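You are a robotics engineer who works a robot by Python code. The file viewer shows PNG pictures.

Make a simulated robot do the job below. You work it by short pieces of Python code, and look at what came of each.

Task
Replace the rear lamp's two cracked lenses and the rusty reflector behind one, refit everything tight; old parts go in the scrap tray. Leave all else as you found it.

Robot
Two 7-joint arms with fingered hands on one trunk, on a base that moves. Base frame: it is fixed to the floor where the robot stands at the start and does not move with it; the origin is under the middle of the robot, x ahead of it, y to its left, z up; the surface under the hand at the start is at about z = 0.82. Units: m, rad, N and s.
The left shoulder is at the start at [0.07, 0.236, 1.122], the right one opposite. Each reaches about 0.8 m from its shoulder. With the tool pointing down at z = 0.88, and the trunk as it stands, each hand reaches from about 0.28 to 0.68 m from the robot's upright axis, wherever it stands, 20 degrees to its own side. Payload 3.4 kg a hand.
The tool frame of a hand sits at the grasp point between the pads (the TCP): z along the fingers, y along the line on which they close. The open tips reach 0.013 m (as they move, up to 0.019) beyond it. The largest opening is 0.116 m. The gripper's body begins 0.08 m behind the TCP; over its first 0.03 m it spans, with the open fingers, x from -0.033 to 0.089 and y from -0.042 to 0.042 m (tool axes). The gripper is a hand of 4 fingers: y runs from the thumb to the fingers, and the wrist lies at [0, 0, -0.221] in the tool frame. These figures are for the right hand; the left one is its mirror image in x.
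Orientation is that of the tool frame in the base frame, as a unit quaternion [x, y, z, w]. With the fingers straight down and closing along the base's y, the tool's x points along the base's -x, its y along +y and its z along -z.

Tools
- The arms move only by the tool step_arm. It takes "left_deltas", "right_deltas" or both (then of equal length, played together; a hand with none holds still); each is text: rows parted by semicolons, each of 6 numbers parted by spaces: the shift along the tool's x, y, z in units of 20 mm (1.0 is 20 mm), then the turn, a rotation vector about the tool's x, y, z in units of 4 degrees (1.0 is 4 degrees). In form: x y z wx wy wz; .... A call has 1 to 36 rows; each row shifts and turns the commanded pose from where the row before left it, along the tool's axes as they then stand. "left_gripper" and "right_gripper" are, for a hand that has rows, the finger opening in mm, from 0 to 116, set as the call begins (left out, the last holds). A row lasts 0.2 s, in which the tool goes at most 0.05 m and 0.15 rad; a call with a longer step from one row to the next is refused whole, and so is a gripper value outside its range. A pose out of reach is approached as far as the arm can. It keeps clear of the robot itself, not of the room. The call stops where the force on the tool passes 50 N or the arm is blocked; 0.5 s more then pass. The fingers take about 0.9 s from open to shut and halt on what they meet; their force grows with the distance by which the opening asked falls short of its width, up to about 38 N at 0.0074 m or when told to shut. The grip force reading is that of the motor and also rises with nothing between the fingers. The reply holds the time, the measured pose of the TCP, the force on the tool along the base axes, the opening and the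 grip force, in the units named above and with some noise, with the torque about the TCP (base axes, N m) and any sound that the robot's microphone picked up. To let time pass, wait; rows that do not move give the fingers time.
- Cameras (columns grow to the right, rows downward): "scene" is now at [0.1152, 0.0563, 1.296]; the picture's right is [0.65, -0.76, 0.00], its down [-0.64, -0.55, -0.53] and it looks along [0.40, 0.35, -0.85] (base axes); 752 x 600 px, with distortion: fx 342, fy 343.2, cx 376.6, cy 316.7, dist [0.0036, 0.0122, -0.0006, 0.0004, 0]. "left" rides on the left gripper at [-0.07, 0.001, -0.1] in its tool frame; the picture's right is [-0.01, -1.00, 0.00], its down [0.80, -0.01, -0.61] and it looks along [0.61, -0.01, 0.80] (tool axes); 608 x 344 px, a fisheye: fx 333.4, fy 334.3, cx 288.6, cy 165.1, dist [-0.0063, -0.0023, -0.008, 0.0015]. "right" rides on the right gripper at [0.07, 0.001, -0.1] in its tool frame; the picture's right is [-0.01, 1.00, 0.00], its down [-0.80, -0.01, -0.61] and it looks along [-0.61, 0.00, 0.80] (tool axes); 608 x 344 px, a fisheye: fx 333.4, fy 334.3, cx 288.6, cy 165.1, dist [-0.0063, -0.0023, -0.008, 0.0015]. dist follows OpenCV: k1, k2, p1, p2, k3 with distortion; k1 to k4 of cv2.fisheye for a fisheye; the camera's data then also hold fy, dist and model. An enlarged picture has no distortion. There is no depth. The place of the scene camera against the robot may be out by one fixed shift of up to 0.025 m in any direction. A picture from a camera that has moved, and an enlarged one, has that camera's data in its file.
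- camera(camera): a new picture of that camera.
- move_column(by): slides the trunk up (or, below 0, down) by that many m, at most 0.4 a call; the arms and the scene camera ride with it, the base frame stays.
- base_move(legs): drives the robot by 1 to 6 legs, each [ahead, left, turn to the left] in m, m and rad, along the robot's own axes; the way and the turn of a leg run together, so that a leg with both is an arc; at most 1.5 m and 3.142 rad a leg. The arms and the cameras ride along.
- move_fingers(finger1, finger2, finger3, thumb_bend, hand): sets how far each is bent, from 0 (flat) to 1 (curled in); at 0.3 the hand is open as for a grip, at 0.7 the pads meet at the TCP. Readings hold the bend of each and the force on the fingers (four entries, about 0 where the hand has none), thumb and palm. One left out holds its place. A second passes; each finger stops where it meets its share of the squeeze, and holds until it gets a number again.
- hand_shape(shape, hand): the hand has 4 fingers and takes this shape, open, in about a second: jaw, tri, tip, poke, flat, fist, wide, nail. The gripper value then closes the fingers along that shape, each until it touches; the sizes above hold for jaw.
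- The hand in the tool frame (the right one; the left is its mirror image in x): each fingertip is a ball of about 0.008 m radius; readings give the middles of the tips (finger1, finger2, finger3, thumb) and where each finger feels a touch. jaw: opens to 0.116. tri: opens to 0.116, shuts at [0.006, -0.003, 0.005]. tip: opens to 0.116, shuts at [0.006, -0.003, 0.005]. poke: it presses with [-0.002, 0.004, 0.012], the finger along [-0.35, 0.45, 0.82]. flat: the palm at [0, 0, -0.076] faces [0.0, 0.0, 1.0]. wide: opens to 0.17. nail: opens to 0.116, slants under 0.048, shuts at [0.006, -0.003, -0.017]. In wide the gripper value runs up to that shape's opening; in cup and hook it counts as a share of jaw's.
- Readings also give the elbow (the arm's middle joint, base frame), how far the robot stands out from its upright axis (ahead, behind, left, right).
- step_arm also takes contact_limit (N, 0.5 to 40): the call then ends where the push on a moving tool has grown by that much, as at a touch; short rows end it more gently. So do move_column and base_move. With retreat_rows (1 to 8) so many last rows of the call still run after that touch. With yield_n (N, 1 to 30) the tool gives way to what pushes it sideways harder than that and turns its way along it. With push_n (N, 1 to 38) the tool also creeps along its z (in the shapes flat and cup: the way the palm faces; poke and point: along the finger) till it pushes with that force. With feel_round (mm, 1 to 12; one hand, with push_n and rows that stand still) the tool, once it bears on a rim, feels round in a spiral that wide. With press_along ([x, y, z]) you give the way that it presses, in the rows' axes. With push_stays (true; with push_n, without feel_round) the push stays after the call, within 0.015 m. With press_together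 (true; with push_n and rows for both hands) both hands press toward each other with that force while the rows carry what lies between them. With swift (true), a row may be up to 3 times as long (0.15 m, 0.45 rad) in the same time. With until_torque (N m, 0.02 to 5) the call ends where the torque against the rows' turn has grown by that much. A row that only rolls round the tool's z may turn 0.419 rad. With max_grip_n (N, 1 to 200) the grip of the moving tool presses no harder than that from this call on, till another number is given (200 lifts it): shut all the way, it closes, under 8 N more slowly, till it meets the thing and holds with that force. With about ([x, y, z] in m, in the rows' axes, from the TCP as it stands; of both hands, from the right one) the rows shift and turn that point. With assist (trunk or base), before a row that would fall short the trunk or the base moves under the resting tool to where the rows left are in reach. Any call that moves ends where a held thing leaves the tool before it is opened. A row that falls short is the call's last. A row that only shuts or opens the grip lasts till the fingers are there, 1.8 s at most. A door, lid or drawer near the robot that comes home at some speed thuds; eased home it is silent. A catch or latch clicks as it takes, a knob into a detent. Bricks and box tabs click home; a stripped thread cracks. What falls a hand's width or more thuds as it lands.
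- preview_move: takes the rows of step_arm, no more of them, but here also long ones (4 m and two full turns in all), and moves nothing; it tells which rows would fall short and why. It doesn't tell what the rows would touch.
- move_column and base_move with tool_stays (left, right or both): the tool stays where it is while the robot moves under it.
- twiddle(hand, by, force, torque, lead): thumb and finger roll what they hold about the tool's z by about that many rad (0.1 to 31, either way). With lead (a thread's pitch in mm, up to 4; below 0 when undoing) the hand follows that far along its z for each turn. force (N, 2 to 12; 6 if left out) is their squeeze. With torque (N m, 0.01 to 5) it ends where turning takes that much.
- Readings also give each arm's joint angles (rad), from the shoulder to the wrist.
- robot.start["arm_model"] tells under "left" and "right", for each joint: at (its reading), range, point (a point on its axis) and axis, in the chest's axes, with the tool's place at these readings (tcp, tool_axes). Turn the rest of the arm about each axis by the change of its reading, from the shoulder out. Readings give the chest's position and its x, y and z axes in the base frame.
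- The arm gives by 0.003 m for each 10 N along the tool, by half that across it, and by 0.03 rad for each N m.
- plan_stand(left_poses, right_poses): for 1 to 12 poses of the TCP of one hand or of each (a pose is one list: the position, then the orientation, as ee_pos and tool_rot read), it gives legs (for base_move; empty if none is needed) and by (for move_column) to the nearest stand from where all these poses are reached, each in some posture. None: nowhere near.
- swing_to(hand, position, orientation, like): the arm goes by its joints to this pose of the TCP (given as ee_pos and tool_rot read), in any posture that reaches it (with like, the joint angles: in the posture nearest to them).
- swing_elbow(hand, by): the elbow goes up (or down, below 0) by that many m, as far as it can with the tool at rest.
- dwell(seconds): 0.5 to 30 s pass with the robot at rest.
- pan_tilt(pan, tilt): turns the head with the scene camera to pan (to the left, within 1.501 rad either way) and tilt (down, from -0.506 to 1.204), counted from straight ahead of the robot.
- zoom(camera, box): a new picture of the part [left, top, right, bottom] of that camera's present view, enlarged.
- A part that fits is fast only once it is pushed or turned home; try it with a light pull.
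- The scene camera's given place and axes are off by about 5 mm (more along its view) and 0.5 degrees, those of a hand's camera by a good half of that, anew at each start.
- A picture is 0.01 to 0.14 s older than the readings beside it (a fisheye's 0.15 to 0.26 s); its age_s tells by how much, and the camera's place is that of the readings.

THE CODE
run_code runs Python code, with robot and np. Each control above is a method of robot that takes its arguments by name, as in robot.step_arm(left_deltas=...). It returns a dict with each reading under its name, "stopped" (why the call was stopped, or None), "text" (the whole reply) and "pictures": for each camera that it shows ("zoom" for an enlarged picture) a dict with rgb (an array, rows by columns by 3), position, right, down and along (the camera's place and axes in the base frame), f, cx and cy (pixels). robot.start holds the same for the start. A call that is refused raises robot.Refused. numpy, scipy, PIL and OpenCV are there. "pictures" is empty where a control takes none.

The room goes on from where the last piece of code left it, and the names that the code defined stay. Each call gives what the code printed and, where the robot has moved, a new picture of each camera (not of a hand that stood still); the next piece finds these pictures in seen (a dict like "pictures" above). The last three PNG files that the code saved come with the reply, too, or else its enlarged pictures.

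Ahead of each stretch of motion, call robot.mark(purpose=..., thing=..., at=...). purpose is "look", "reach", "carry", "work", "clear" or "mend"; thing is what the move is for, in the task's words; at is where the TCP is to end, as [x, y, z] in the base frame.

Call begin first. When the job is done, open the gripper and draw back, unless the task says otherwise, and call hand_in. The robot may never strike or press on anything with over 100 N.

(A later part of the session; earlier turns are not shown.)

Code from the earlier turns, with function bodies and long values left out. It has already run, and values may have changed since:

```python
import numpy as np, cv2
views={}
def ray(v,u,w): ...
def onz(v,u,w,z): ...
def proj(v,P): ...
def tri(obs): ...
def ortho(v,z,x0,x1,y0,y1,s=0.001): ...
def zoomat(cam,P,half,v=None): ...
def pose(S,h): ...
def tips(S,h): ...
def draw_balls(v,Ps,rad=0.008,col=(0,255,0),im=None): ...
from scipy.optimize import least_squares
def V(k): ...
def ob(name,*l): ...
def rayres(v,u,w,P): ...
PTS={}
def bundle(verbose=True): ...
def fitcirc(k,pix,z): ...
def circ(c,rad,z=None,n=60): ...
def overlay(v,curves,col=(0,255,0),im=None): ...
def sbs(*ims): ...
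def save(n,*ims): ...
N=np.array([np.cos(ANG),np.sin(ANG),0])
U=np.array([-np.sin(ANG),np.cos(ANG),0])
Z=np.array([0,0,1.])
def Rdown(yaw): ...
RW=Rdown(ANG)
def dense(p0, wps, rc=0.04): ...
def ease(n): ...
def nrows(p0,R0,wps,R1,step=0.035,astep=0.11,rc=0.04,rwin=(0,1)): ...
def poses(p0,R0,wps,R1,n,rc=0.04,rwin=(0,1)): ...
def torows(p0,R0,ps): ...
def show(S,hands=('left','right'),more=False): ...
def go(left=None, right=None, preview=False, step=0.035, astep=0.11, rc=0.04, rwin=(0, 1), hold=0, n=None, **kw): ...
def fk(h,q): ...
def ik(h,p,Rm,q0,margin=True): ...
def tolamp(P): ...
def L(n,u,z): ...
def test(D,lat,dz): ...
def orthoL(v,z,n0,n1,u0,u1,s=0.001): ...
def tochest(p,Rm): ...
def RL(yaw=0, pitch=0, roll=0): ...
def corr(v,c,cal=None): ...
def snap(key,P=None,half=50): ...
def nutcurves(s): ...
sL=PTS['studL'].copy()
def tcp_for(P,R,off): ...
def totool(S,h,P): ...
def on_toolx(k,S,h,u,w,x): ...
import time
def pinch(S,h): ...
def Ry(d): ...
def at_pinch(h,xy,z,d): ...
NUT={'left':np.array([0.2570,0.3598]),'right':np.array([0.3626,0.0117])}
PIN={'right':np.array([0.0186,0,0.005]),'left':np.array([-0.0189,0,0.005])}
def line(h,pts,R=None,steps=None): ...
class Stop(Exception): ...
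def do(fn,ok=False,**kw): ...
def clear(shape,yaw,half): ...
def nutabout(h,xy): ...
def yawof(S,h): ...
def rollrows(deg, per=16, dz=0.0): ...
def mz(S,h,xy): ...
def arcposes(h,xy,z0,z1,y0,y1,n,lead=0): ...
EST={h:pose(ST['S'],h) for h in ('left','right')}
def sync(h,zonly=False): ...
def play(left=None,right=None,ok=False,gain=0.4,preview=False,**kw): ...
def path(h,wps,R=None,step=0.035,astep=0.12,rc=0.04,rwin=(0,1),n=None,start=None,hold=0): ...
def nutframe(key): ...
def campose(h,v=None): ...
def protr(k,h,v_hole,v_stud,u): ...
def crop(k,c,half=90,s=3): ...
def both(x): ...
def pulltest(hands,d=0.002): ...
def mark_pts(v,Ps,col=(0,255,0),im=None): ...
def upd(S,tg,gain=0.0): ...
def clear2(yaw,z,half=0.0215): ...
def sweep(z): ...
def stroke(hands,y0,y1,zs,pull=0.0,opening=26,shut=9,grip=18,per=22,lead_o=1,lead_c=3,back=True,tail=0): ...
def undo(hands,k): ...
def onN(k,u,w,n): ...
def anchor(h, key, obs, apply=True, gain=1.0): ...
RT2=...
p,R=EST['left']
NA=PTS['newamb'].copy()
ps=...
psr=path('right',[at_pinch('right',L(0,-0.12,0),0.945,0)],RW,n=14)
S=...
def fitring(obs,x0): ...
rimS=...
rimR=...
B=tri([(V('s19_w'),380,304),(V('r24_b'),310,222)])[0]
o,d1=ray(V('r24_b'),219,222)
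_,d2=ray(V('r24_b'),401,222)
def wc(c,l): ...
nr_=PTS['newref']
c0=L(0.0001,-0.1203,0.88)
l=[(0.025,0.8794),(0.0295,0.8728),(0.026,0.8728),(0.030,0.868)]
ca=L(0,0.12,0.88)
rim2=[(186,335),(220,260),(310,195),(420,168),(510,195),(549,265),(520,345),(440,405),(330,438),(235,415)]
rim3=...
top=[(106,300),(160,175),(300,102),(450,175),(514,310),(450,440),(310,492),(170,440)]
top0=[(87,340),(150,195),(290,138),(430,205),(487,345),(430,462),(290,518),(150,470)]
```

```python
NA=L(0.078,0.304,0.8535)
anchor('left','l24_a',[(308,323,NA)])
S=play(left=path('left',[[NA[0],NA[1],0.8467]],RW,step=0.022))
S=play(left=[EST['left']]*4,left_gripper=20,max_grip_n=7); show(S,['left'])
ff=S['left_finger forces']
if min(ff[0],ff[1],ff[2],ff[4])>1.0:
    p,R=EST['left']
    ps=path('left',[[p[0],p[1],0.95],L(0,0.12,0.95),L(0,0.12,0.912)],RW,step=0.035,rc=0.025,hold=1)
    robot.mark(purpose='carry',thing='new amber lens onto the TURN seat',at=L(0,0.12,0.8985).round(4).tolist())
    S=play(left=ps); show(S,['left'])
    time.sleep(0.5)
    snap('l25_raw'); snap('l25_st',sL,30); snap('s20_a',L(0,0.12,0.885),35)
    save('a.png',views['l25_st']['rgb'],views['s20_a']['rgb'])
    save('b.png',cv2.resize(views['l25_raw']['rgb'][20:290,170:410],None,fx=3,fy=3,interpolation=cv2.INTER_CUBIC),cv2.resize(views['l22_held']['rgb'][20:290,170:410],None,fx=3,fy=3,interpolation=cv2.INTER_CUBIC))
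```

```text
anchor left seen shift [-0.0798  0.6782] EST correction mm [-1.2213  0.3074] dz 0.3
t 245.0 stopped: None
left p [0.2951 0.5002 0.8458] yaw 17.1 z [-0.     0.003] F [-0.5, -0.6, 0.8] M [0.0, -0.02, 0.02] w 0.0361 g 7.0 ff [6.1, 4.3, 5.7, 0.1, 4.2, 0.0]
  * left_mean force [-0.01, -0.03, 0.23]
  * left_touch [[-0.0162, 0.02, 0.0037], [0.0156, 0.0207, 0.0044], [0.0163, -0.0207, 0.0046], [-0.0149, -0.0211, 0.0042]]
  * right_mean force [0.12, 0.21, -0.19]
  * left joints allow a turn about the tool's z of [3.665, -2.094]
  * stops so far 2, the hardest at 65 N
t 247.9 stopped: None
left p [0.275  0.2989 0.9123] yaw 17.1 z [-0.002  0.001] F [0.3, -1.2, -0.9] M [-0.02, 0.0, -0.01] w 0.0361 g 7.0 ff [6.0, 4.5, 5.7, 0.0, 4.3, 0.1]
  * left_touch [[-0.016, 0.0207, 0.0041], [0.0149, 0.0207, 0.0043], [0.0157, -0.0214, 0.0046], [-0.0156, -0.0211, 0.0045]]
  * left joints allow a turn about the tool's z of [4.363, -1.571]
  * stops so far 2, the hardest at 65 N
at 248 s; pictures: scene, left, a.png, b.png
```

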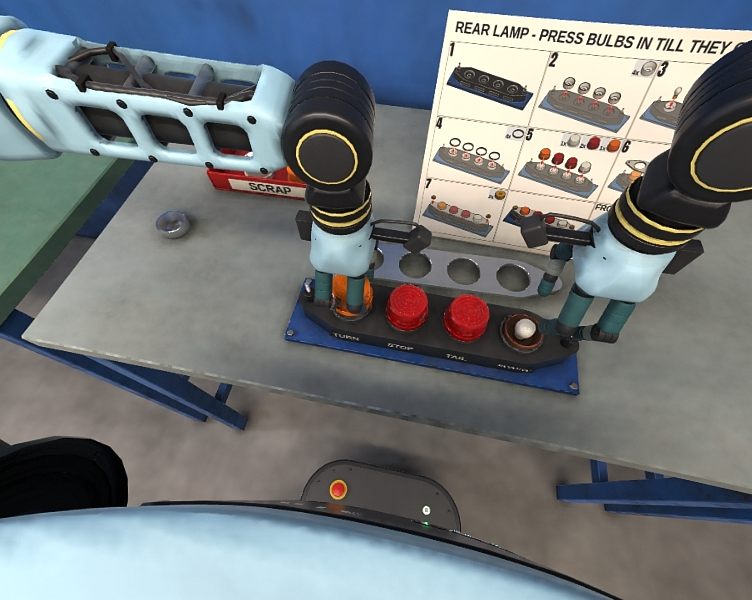

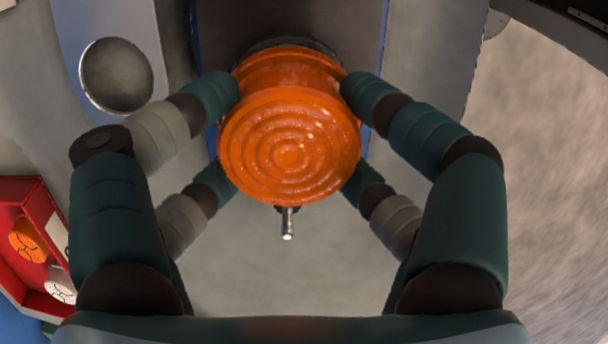

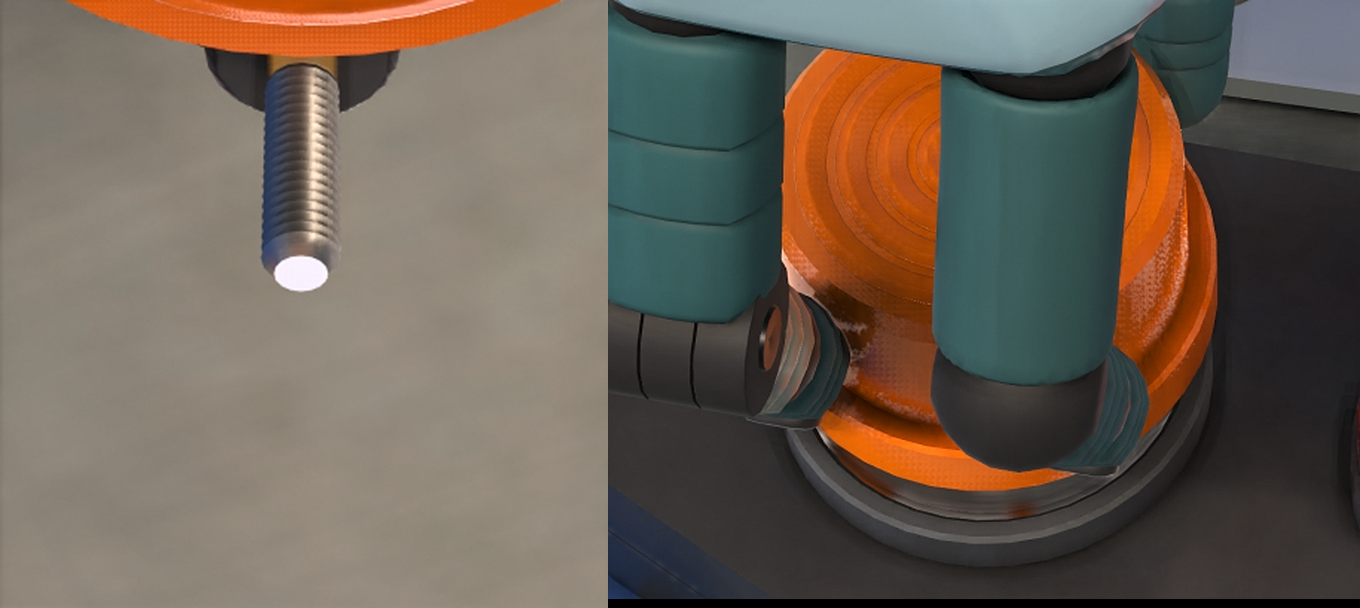

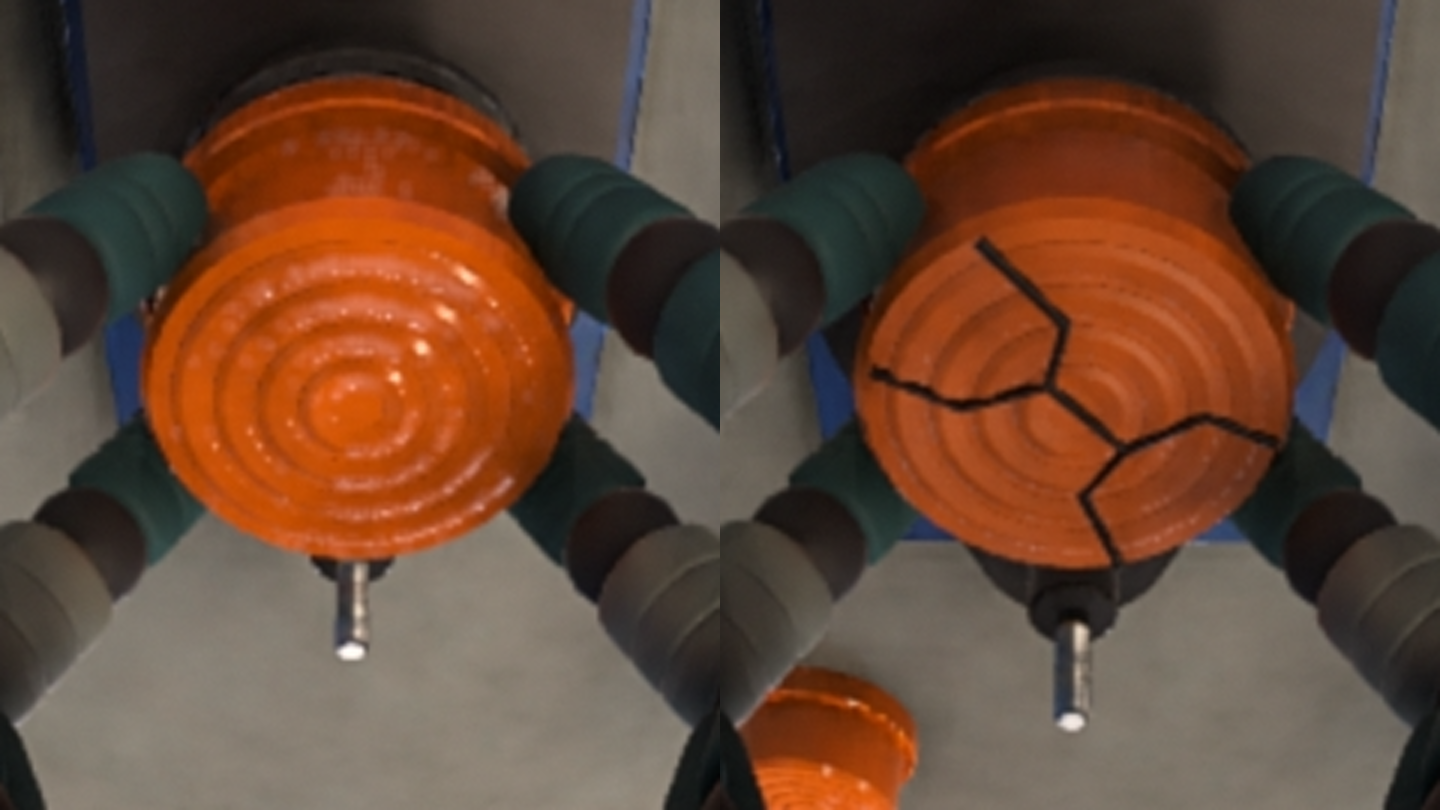

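```python
STL=np.r_[NUT['left'],0.9036]; STR=np.r_[NUT['right'],0.9036]
p0,_=campose('left',views['l22_held']); ref=onz(V('l22_held'),287,260,0.9036)-p0
p1,_=campose('left',views['l25_raw']); now=onz(V('l25_raw'),287,236.7,0.9036)-p1
print('stud from TCP: seated ref',ref@N,ref@U,'now',now@N,now@U,p0[2],p1[2],'nominal',(STL-L(0,0.12,0))@N,(STL-L(0,0.12,0))@U)
dN=(now-ref)@N; dU=(now-ref)@U
T=L(0.7*dN,0.12+0.5*dU,0); print(dN,dU)
S=play(left=[(T+Z*z,RW) for z in (0.909,0.9065,0.904,0.902,0.900,0.8985,0.897,0.896)],contact_limit=3,ok=True); show(S,['left'])
snap('s20_a',L(0,0.12,0.885),35); snap('l26_raw')
save('a.png',views['s20_a']['rgb'])
save('b.png',cv2.resize(views['l26_raw']['rgb'][20:290,170:410],None,fx=3,fy=3,interpolation=cv2.INTER_CUBIC),cv2.resize(views['l22_held']['rgb'][20:290,170:410],None,fx=3,fy=3,interpolation=cv2.INTER_CUBIC))
```

```text
stud from TCP: seated ref 0.0017113342201507953 0.06284242081649515 now 0.0015821212820185133 0.06073483727072573 0.898836233001416 0.9116997523990298 nominal 0.001110793359097268 0.06220098863107581
-0.00012921293813227848 -0.0021075835457694185
t 250.1 stopped: stopped in row 8 (left hand): the force on the tool changed by as much as was asked; the commanded pose now lies on the row's line, as far along as the tool got
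left p [0.2751 0.2993 0.8987] yaw 17.1 z [-0.003 -0.   ] F [0.3, 0.2, 0.6] M [0.02, 0.01, 0.0] w 0.0366 g 7.2 ff [6.3, 5.2, 6.0, 0.0, 4.5, 0.0]
  * left_touch [[-0.0162, 0.0211, 0.0038], [0.0151, 0.0208, 0.004], [0.0157, -0.0204, 0.004], [-0.0149, -0.0211, 0.004]]
  * left joints allow a turn about the tool's z of [4.363, -1.571]
  * stops so far 2, the hardest at 65 N
  * stopped in row 8 (left hand) the force on the tool changed by as much as was asked; the commanded pose now lies on the row's line, as far along as the tool got
at 250 s; pictures: scene, left, a.png, b.png
```

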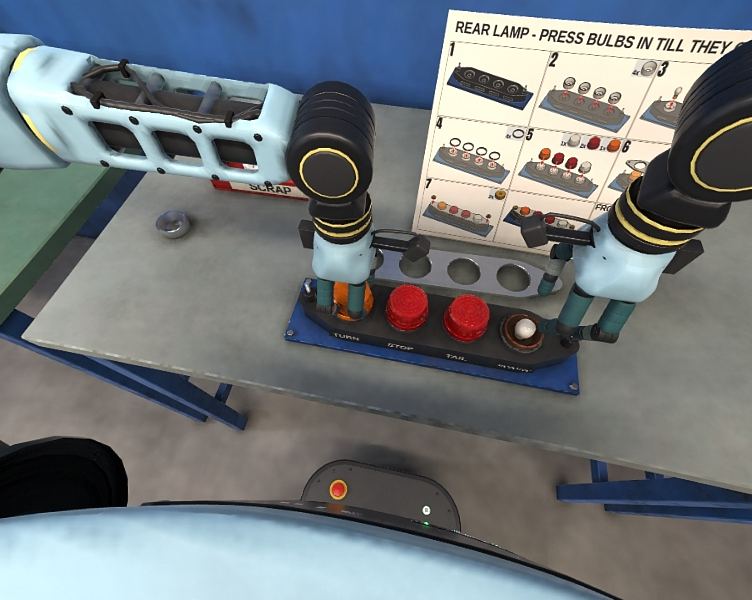

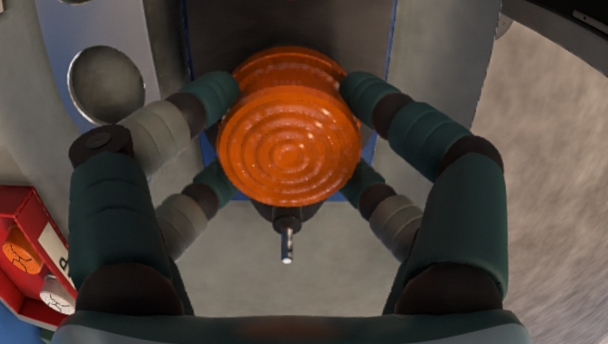

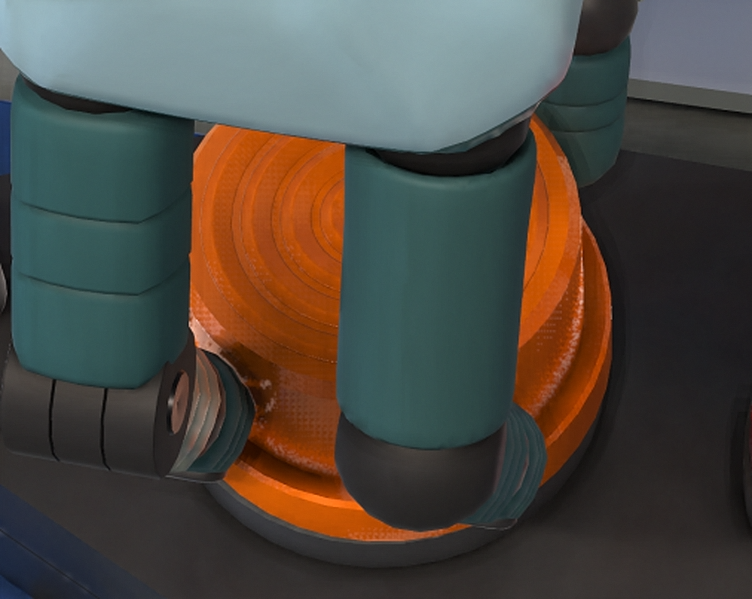

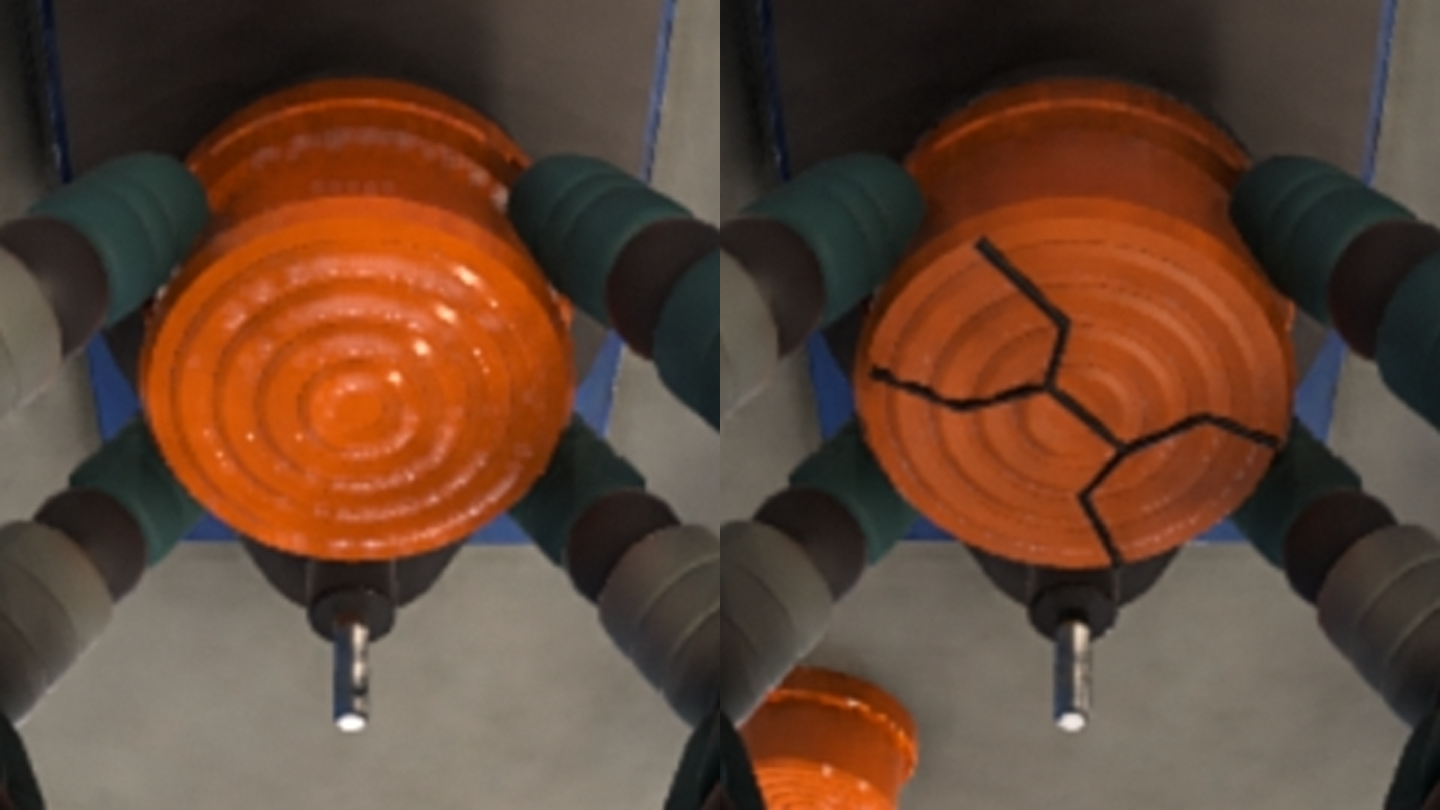

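```python
BULB=L(0.0002,-0.1202,0.8852)
anchor('right','r24_b',[(310,222,BULB)])
p,R=EST['left']
psl=[(p+Z*0.0003,R)]*3+path('left',[p+Z*0.07],R,start=(p+Z*0.0003,R),step=0.02)
psr=path('right',[at_pinch('right',BULB,0.897,0)],RW,n=len(psl))
robot.mark(purpose='reach',thing='bulb in the rusty reflector',at=at_pinch('right',BULB,0.8885,0).round(4).tolist())
S=play(left=psl,right=psr,left_gripper=58); show(S)
time.sleep(0.4)
snap('r25_b',BULB,70); snap('s21_a',L(0,0.12,0.885),35)
p,R=campose('right',views['r25_b'])
save('a.png',draw_balls(V('r25_b'),[p+R.apply(t) for t in S['right_fingertips']]+[BULB],col=(0,255,0)),views['s21_a']['rgb'])
```

```text
anchor right seen shift [-0.27    0.1117] EST correction mm [-1.0221 -0.1331] dz 1.2
t 252.3 stopped: None
left p [0.2737 0.2995 0.9696] yaw 17.1 z [0. 0.] F [1.1, 0.5, -0.1] M [0.06, -0.01, 0.02] w 0.0575 g 0.1 ff [0.0, 0.1, 0.1, 0.0, 0.0, 0.1]
right p [0.3496 0.053  0.8998] yaw 17.0 z [-0.004  0.001] F [-0.3, -0.5, -0.3] M [0.02, -0.01, 0.0] w 0.0338 g 0.0 ff [0.1, 0.0, 0.1, 0.0, 0.1, 0.0]
  * left joints allow a turn about the tool's z of [4.363, -1.571]
  * right joints allow a turn about the tool's z of [1.745, -4.189]
  * stops so far 2, the hardest at 65 N
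at 252 s; pictures: scene, right, left, a.png
```

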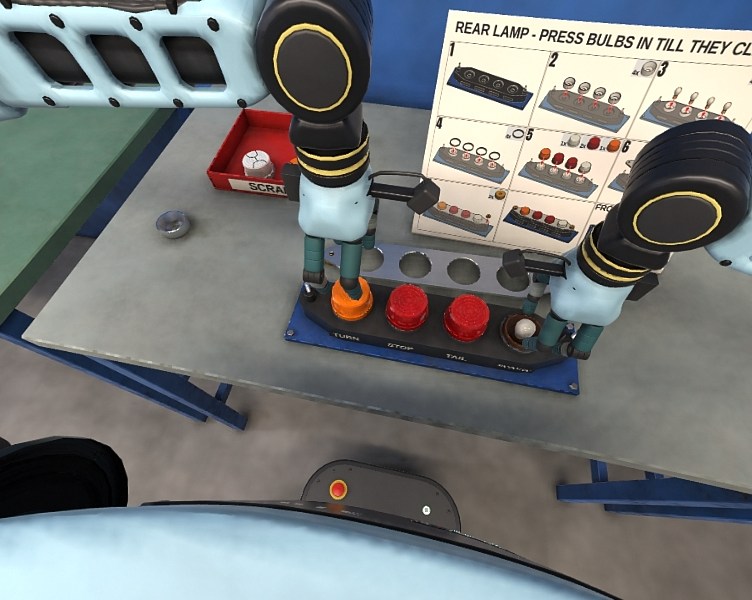

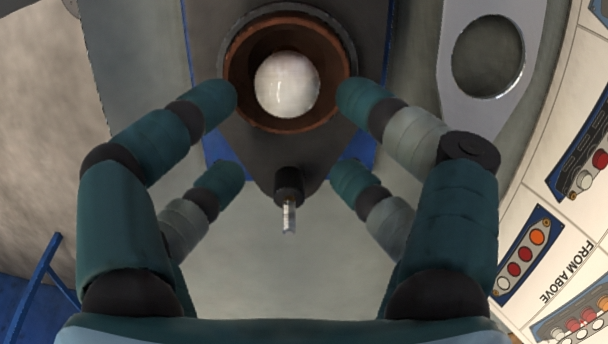

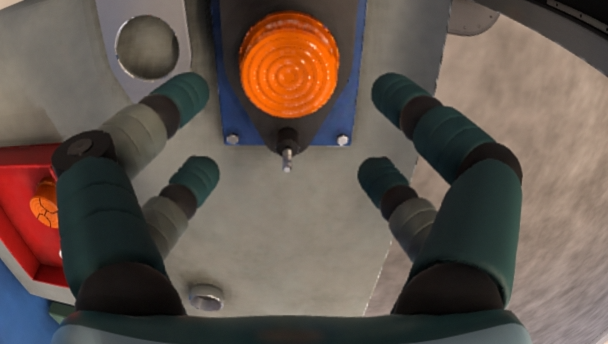

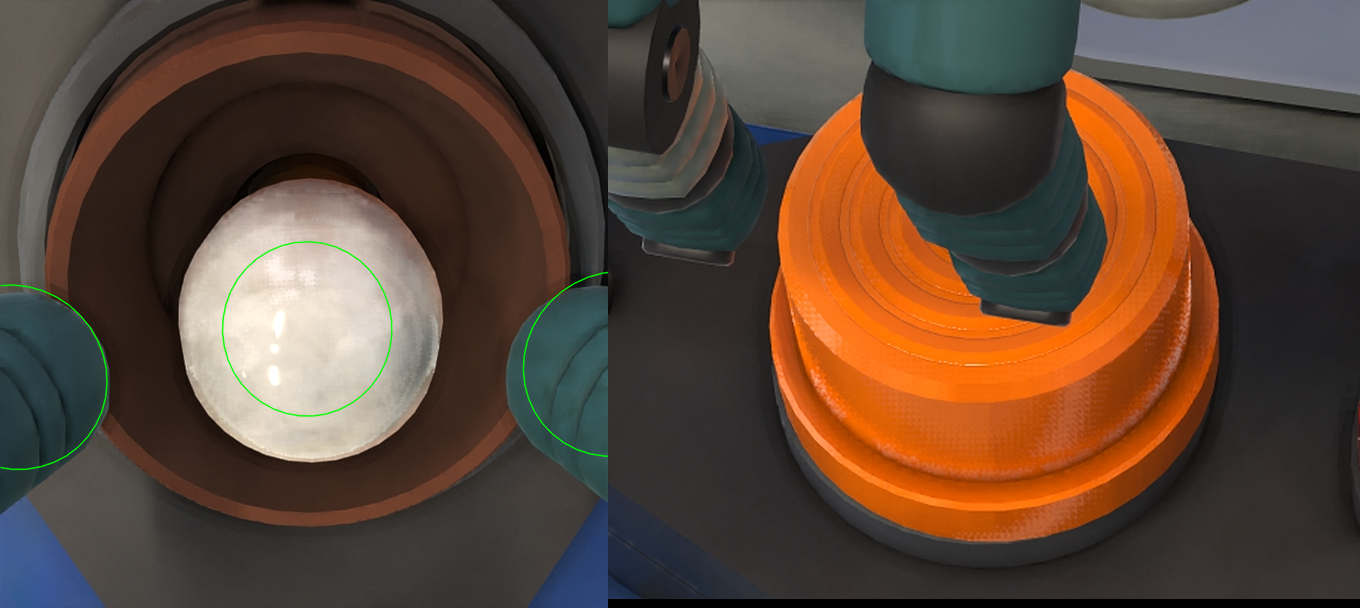

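```python
z=robot.zoom(camera='right',box=[255,0,325,50])['pictures']['zoom']
snap('s21_w',L(0,-0.11,0.875),30); snap('l27_ref',PTS['newref'],30)
save('a.png',z['rgb'],views['s21_w']['rgb']); save('b.png',views['l27_ref']['rgb'],views['l0_t1']['rgb'])
```

```text
at 252 s; pictures: a.png, b.png
```

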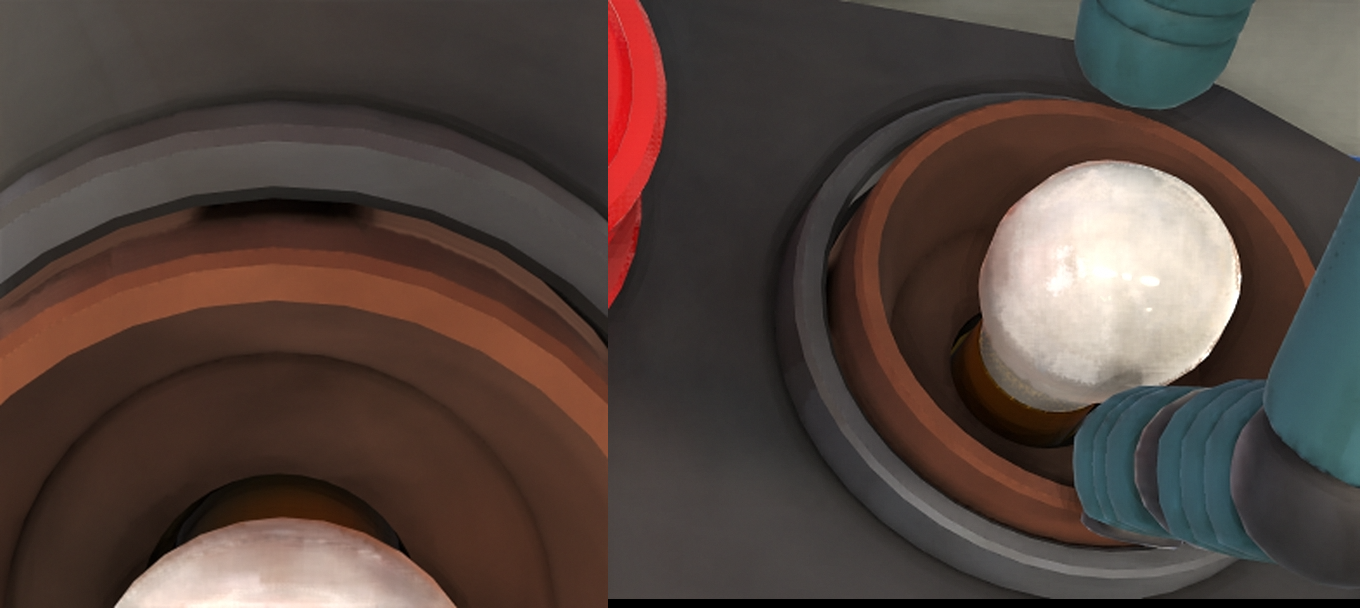

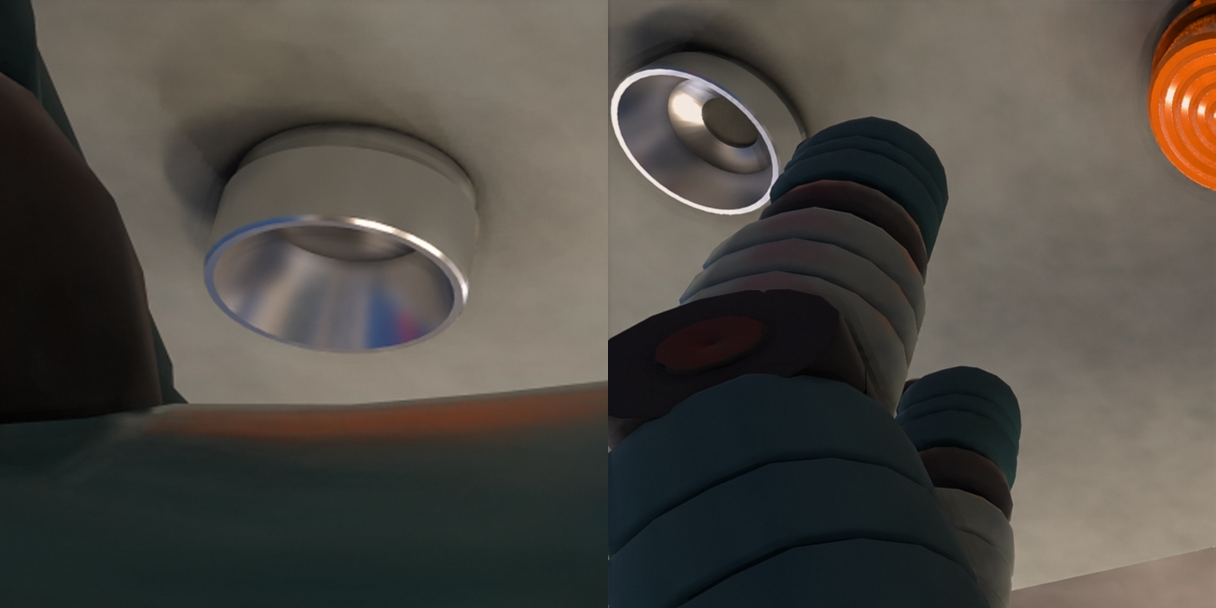

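```python
anchor('right','r25_b',[(311,322,BULB)],gain=0.6)
S=play(right=[(at_pinch('right',BULB,z,0),RW) for z in (0.894,0.8915,0.890,0.8888,0.8877,0.8867,0.8858)],right_gripper=30,contact_limit=2,ok=True); show(S,['right'],more=True); print(pinch(S,'right'))
if S['stopped']: 
    EST['right']=(np.r_[at_pinch('right',BULB,0,0)[:2],EST['right'][0][2]],RW)
S=play(right=[EST['right']]*4,right_gripper=14,max_grip_n=10); show(S,['right'],more=True); print(pinch(S,'right'))
snap('r26_b',BULB,70); snap('r26_raw'); save('a.png',views['r26_b']['rgb'])
```

```text
anchor right seen shift [-0.1675 -0.8557] EST correction mm [ 0.2019 -1.3185] dz -0.9
t 253.8 stopped: stopped in row 5 (right hand): the force on the tool changed by as much as was asked; the commanded pose now lies on the row's line, as far along as the tool got
right p [0.3497 0.052  0.8944] yaw 17.0 z [-0.004  0.001] F [-0.3, 1.1, 0.7] M [0.04, 0.02, -0.01] w 0.03 g 0.0 ff [0.1, 0.0, 0.0, 0.1, 1.1, 0.1]
  tips [[0.0192, 0.0236, 0.0049], [-0.0192, 0.0239, 0.0053], [-0.0192, -0.0225, 0.0044], [0.0188, -0.0233, 0.0053]] q [1.456, 0.948, -1.475, 2.217, 1.52, -1.611, 1.265] elbow [0.3188, -0.2536, 1.1039]
  * right_touch [None, None, None, [0.0194, -0.025, 0.0139]]
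  * right joints allow a turn about the tool's z of [1.745, -4.189]
  * stops so far 2, the hardest at 65 N
  * stopped in row 5 (right hand) the force on the tool changed by as much as was asked; the commanded pose now lies on the row's line, as far along as the tool got
[0.3443 0.0702 0.8893]
t 255.4 stopped: None
right p [0.3498 0.0517 0.894 ] yaw 17.0 z [-0.002  0.001] F [-1.0, 0.2, 0.0] M [0.02, -0.02, 0.03] w 0.018 g 10.2 ff [8.6, 0.0, 0.0, 0.0, 8.9, 0.1]
  tips [[0.0192, 0.0169, 0.0044], [-0.0191, 0.006, 0.0004], [-0.0199, -0.0067, 0.0014], [0.0186, -0.0177, 0.0043]] q [1.456, 0.948, -1.475, 2.218, 1.518, -1.611, 1.265] elbow [0.3188, -0.2536, 1.1039]
  * left_mean force [0.3, 0.06, -0.32]
  * right_mean force [-0.35, -0.08, 0.22]
  * right_touch [[0.0196, 0.0121, 0.0054], None, None, [0.0201, -0.0117, 0.0047]]
  * right joints allow a turn about the tool's z of [1.745, -4.189]
  * stops so far 2, the hardest at 65 N
[0.3439 0.0697 0.8897]
at 255 s; pictures: scene, right, a.png
```

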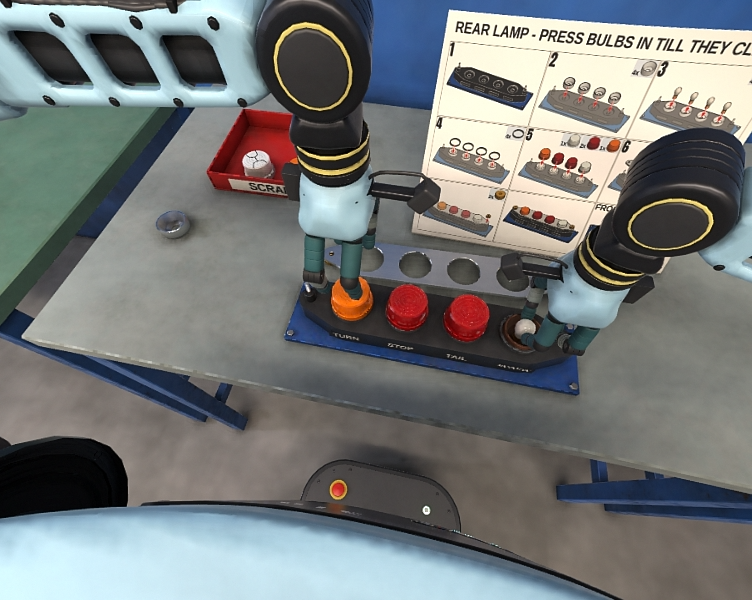

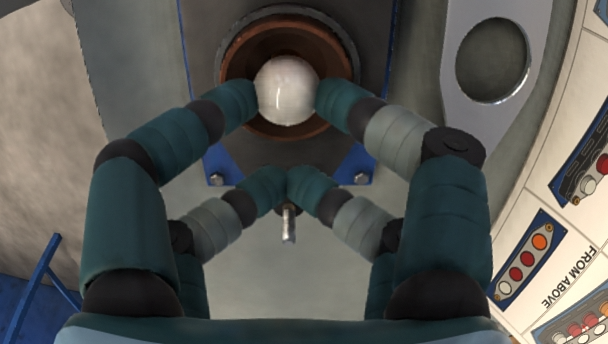

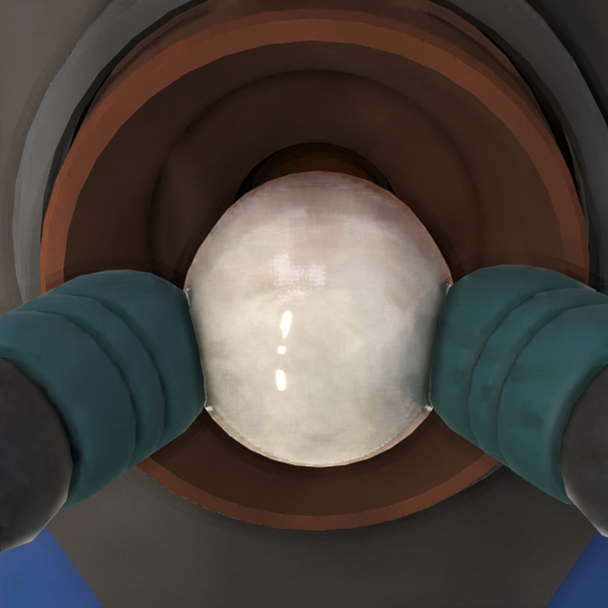

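```python
BULB_SEAT=EST['right']; p,R=EST['right']
robot.mark(purpose='work',thing='pull the bulb out of its socket',at=(p+Z*0.01).round(4).tolist())
S=play(right=[(p+Z*d,R) for d in (0.001,0.002,0.003,0.004,0.005,0.006,0.007)],contact_limit=14,ok=True); show(S,['right'],more=True); print(pinch(S,'right'))
snap('r27_b',pinch(S,'right'),70); snap('s22_w',L(0,-0.12,0.885),35); save('a.png',views['r27_b']['rgb'],views['s22_w']['rgb'])
```

```text
t 257.2 stopped: None
right p [0.3499 0.0521 0.9017] yaw 17.0 z [-0.002  0.001] F [0.0, 0.1, 0.2] M [-0.02, -0.01, 0.0] w 0.018 g 9.6 ff [8.8, 0.0, 0.0, 0.0, 8.7, 0.0]
  tips [[0.0192, 0.0169, 0.0044], [-0.0191, 0.006, 0.0004], [-0.0199, -0.0067, 0.0014], [0.0186, -0.0177, 0.0043]] q [1.466, 0.949, -1.463, 2.218, 1.536, -1.625, 1.265] elbow [0.321, -0.2539, 1.1079]
  * right_touch [[0.019, 0.0123, 0.0046], None, None, [0.0197, -0.011, 0.0052]]
  * right joints allow a turn about the tool's z of [1.745, -4.189]
  * heard pop
  * stops so far 2, the hardest at 65 N
[0.344  0.0701 0.8974]
at 257 s; pictures: scene, right, a.png
```

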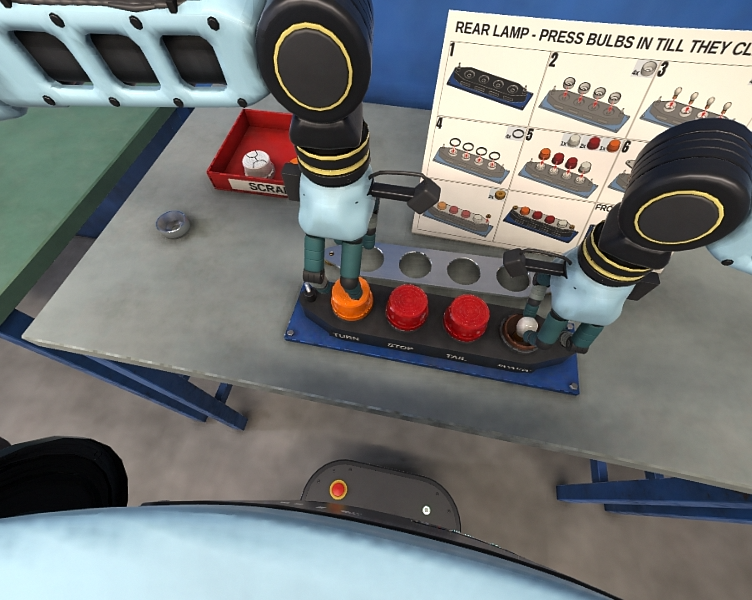

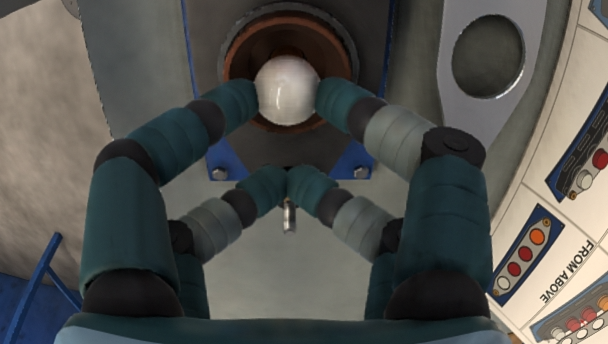

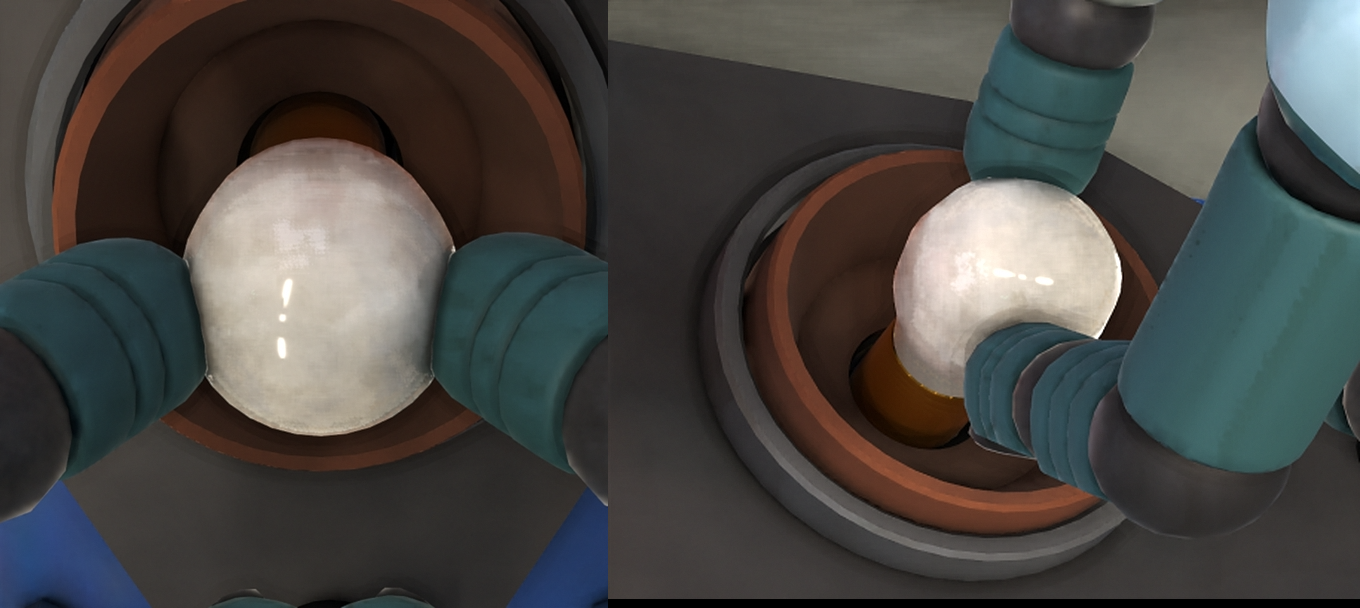

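```python
p,R=BULB_SEAT
robot.mark(purpose='carry',thing='bulb out of the reflector, to hold it aside',at=(p+Z*0.06).round(4).tolist())
S=play(right=[(p+Z*d,R) for d in (0.010,0.015,0.021,0.028,0.037,0.047,0.056,0.060)]); show(S,['right'])
time.sleep(0.3)
snap('r28_b',pinch(S,'right')-Z*0.015,70); snap('s23_w',L(0,-0.12,0.915),48); snap('r28_raw'); save('a.png',views['r28_b']['rgb'],views['s23_w']['rgb'])
```

```text
t 259.1 stopped: None
right p [0.3496 0.0511 0.9538] yaw 17.0 z [-0.004  0.001] F [0.0, 0.9, -0.2] M [0.03, 0.02, 0.03] w 0.018 g 10.3 ff [8.7, 0.0, 0.0, 0.1, 8.7, 0.1]
  * right_touch [[0.0188, 0.0113, 0.0053], None, None, [0.0189, -0.0104, 0.0045]]
  * right joints allow a turn about the tool's z of [1.745, -4.189]
  * stops so far 2, the hardest at 65 N
at 259 s; pictures: scene, right, a.png
```

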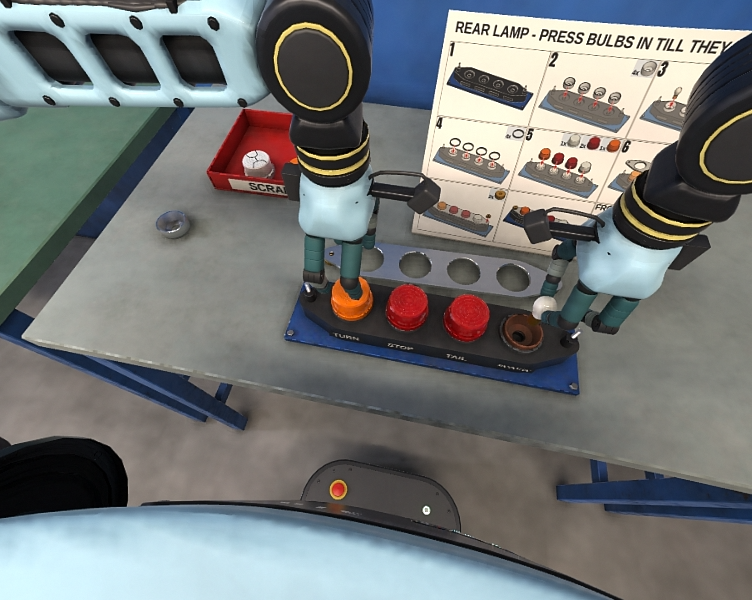

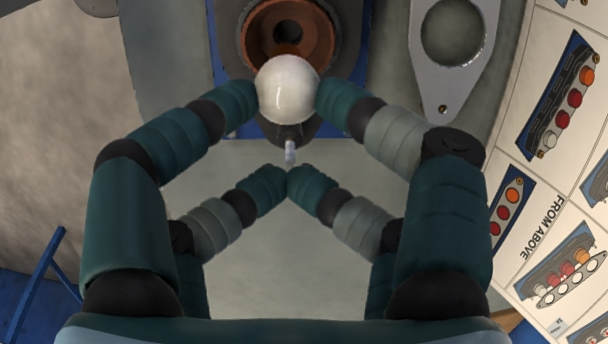

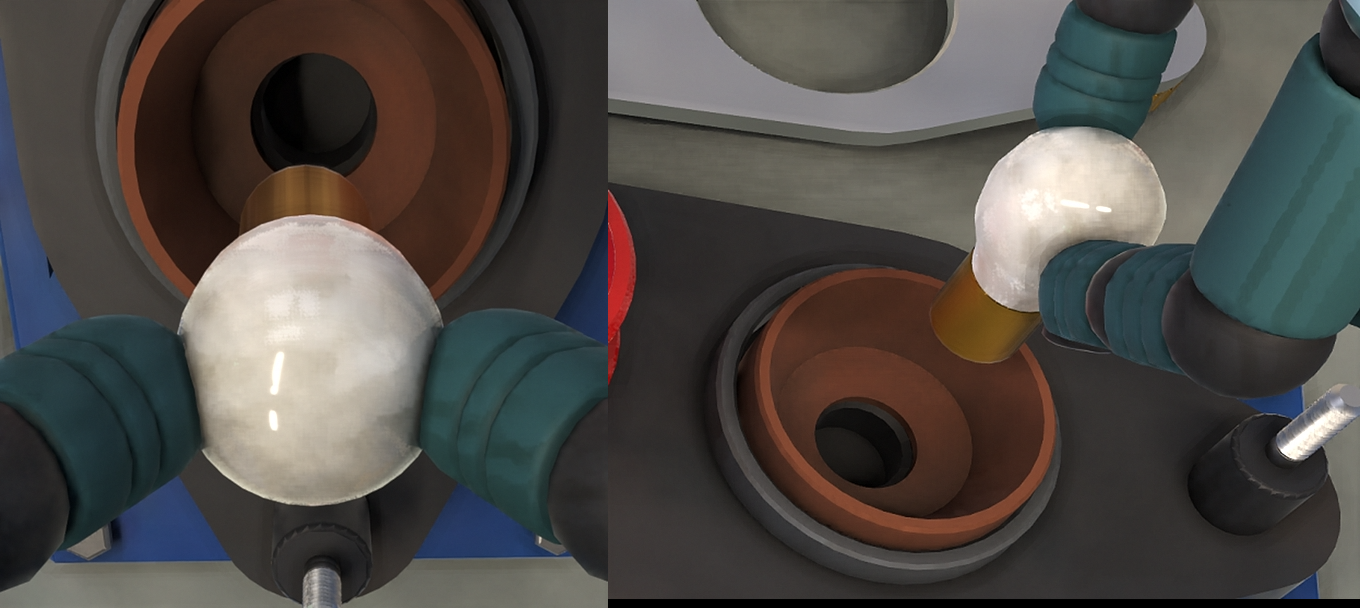

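```python
psr=path('right',[L(0.03,-0.36,0.955)],BULB_SEAT[1],n=9)
psl=[EST['left']]*2+path('left',[L(0,-0.10,0.965),L(0,-0.12,0.915)],RW,step=0.035,rc=0.03,hold=1)
if play(left=psl,right=psr,preview=True):
    robot.mark(purpose='reach',thing='rusty reflector',at=L(0,-0.12,0.885).round(4).tolist())
    S=play(left=psl,right=psr,left_gripper=50); show(S,more=True)
    time.sleep(0.4)
    snap('l28_r',L(0,-0.12,0.875),85); save('a.png',overlay(V('l28_r'),[circ(L(0,-0.12,0.88),0.025),circ(L(0,-0.12,0.873),0.0295)]))
```

```text
14 every row is in reach
t 262.7 stopped: None
left p [0.3435 0.0681 0.9164] yaw 17.1 z [0. 0.] F [-0.1, -0.3, -0.2] M [0.01, 0.0, 0.01] w 0.05 g 0.2 ff [0.0, 0.1, 0.0, 0.0, 0.1, 0.0]
  tips [[-0.0189, 0.0332, 0.0056], [0.0193, 0.0329, 0.0043], [0.0183, -0.0326, 0.004], [-0.0195, -0.0332, 0.0055]] q [1.716, -0.175, -1.665, 1.382, 1.733, -1.482, 1.545] elbow [0.2208, 0.3458, 1.1576]
right p [ 0.443  -0.1513  0.9562] yaw 17.0 z [0.008 0.001] F [0.4, 0.1, -0.5] M [-0.01, -0.01, 0.0] w 0.018 g 10.3 ff [8.5, 0.1, 0.1, 0.0, 8.6, 0.1]
  tips [[0.0192, 0.0169, 0.0044], [-0.0191, 0.006, 0.0004], [-0.0199, -0.0067, 0.0014], [0.018, -0.016, 0.0043]] q [1.468, 1.473, -1.292, 1.995, 1.628, -1.73, 0.524] elbow [0.2161, -0.3494, 1.1293]
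  * right_touch [[0.0188, 0.0116, 0.0051], None, None, [0.0191, -0.0113, 0.0045]]
  * left joints allow a turn about the tool's z of [4.538, -1.396]
  * right joints allow a turn about the tool's z of [2.443, -3.491]
  * stops so far 2, the hardest at 65 N
at 263 s; pictures: scene, right, left, a.png
```

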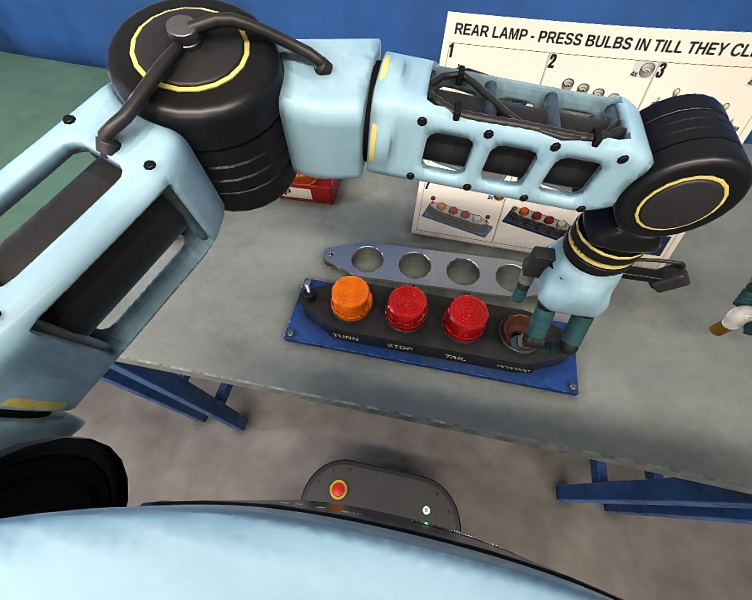

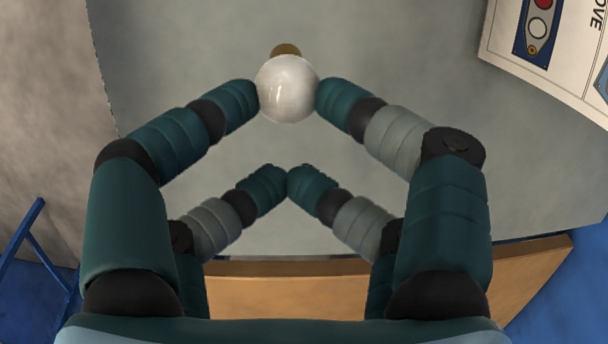

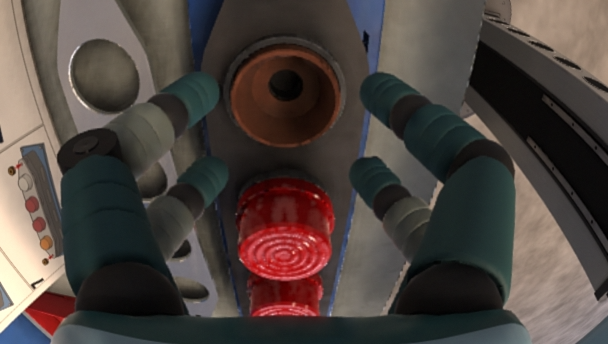

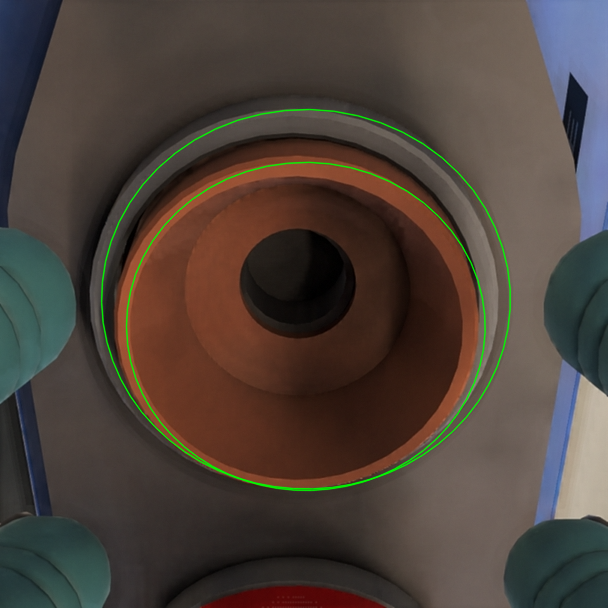

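```python
c,rr,e=fitcirc('l28_r',[(115,318),(165,205),(297,157),(425,205),(479,322),(425,447),(297,490),(168,445)],0.8797); print(tolamp(np.r_[c,0]),rr,e)
u_,w_=proj(V('l28_r'),np.r_[c,0.8797])[0]
anchor('left','l28_r',[(u_,w_,L(0,-0.12,0.8797))])
S=play(left=[(L(0,-0.12,z),RW) for z in (0.909,0.900,0.893,0.889,0.8865,0.885,0.8838,0.8827,0.8817,0.881)],left_gripper=44,contact_limit=2.5,ok=True); show(S,['left'],more=True); print(tips(S,'left')[:,2])
snap('l29_raw')
```

```text
[ 0.0012 -0.12    0.    ] 0.0256 0.0002
anchor left seen shift [-1.1465 -0.3668] EST correction mm [-2.0319 -1.7069] dz 1.1
t 265.9 stopped: stopped in row 10 (left hand): the force on the tool changed by as much as was asked; the commanded pose now lies on the row's line, as far along as the tool got
left p [0.3452 0.0728 0.883 ] yaw 17.1 z [-0.002 -0.003] F [-0.5, -1.4, 3.2] M [-0.09, 0.08, 0.01] w 0.0426 g 0.0 ff [0.1, 0.1, 0.1, 0.0, 2.7, 0.0]
  tips [[-0.0194, 0.03, 0.0052], [0.019, 0.0297, 0.0067], [0.0185, -0.0294, 0.0048], [-0.0178, -0.0296, 0.0055]] q [1.656, -0.171, -1.712, 1.381, 1.686, -1.431, 1.539] elbow [0.2165, 0.3538, 1.1411]
  * left_touch [None, None, None, [-0.0161, -0.0261, 0.0099]]
  * right_touch [[0.019, 0.0126, 0.0054], None, None, [0.0194, -0.0104, 0.005]]
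  * left joints allow a turn about the tool's z of [4.538, -1.396]
  * stops so far 2, the hardest at 65 N
  * stopped in row 10 (left hand) the force on the tool changed by as much as was asked; the commanded pose now lies on the row's line, as far along as the tool got
[0.8777 0.8762 0.8783 0.8776]
at 266 s; pictures: scene, left
```

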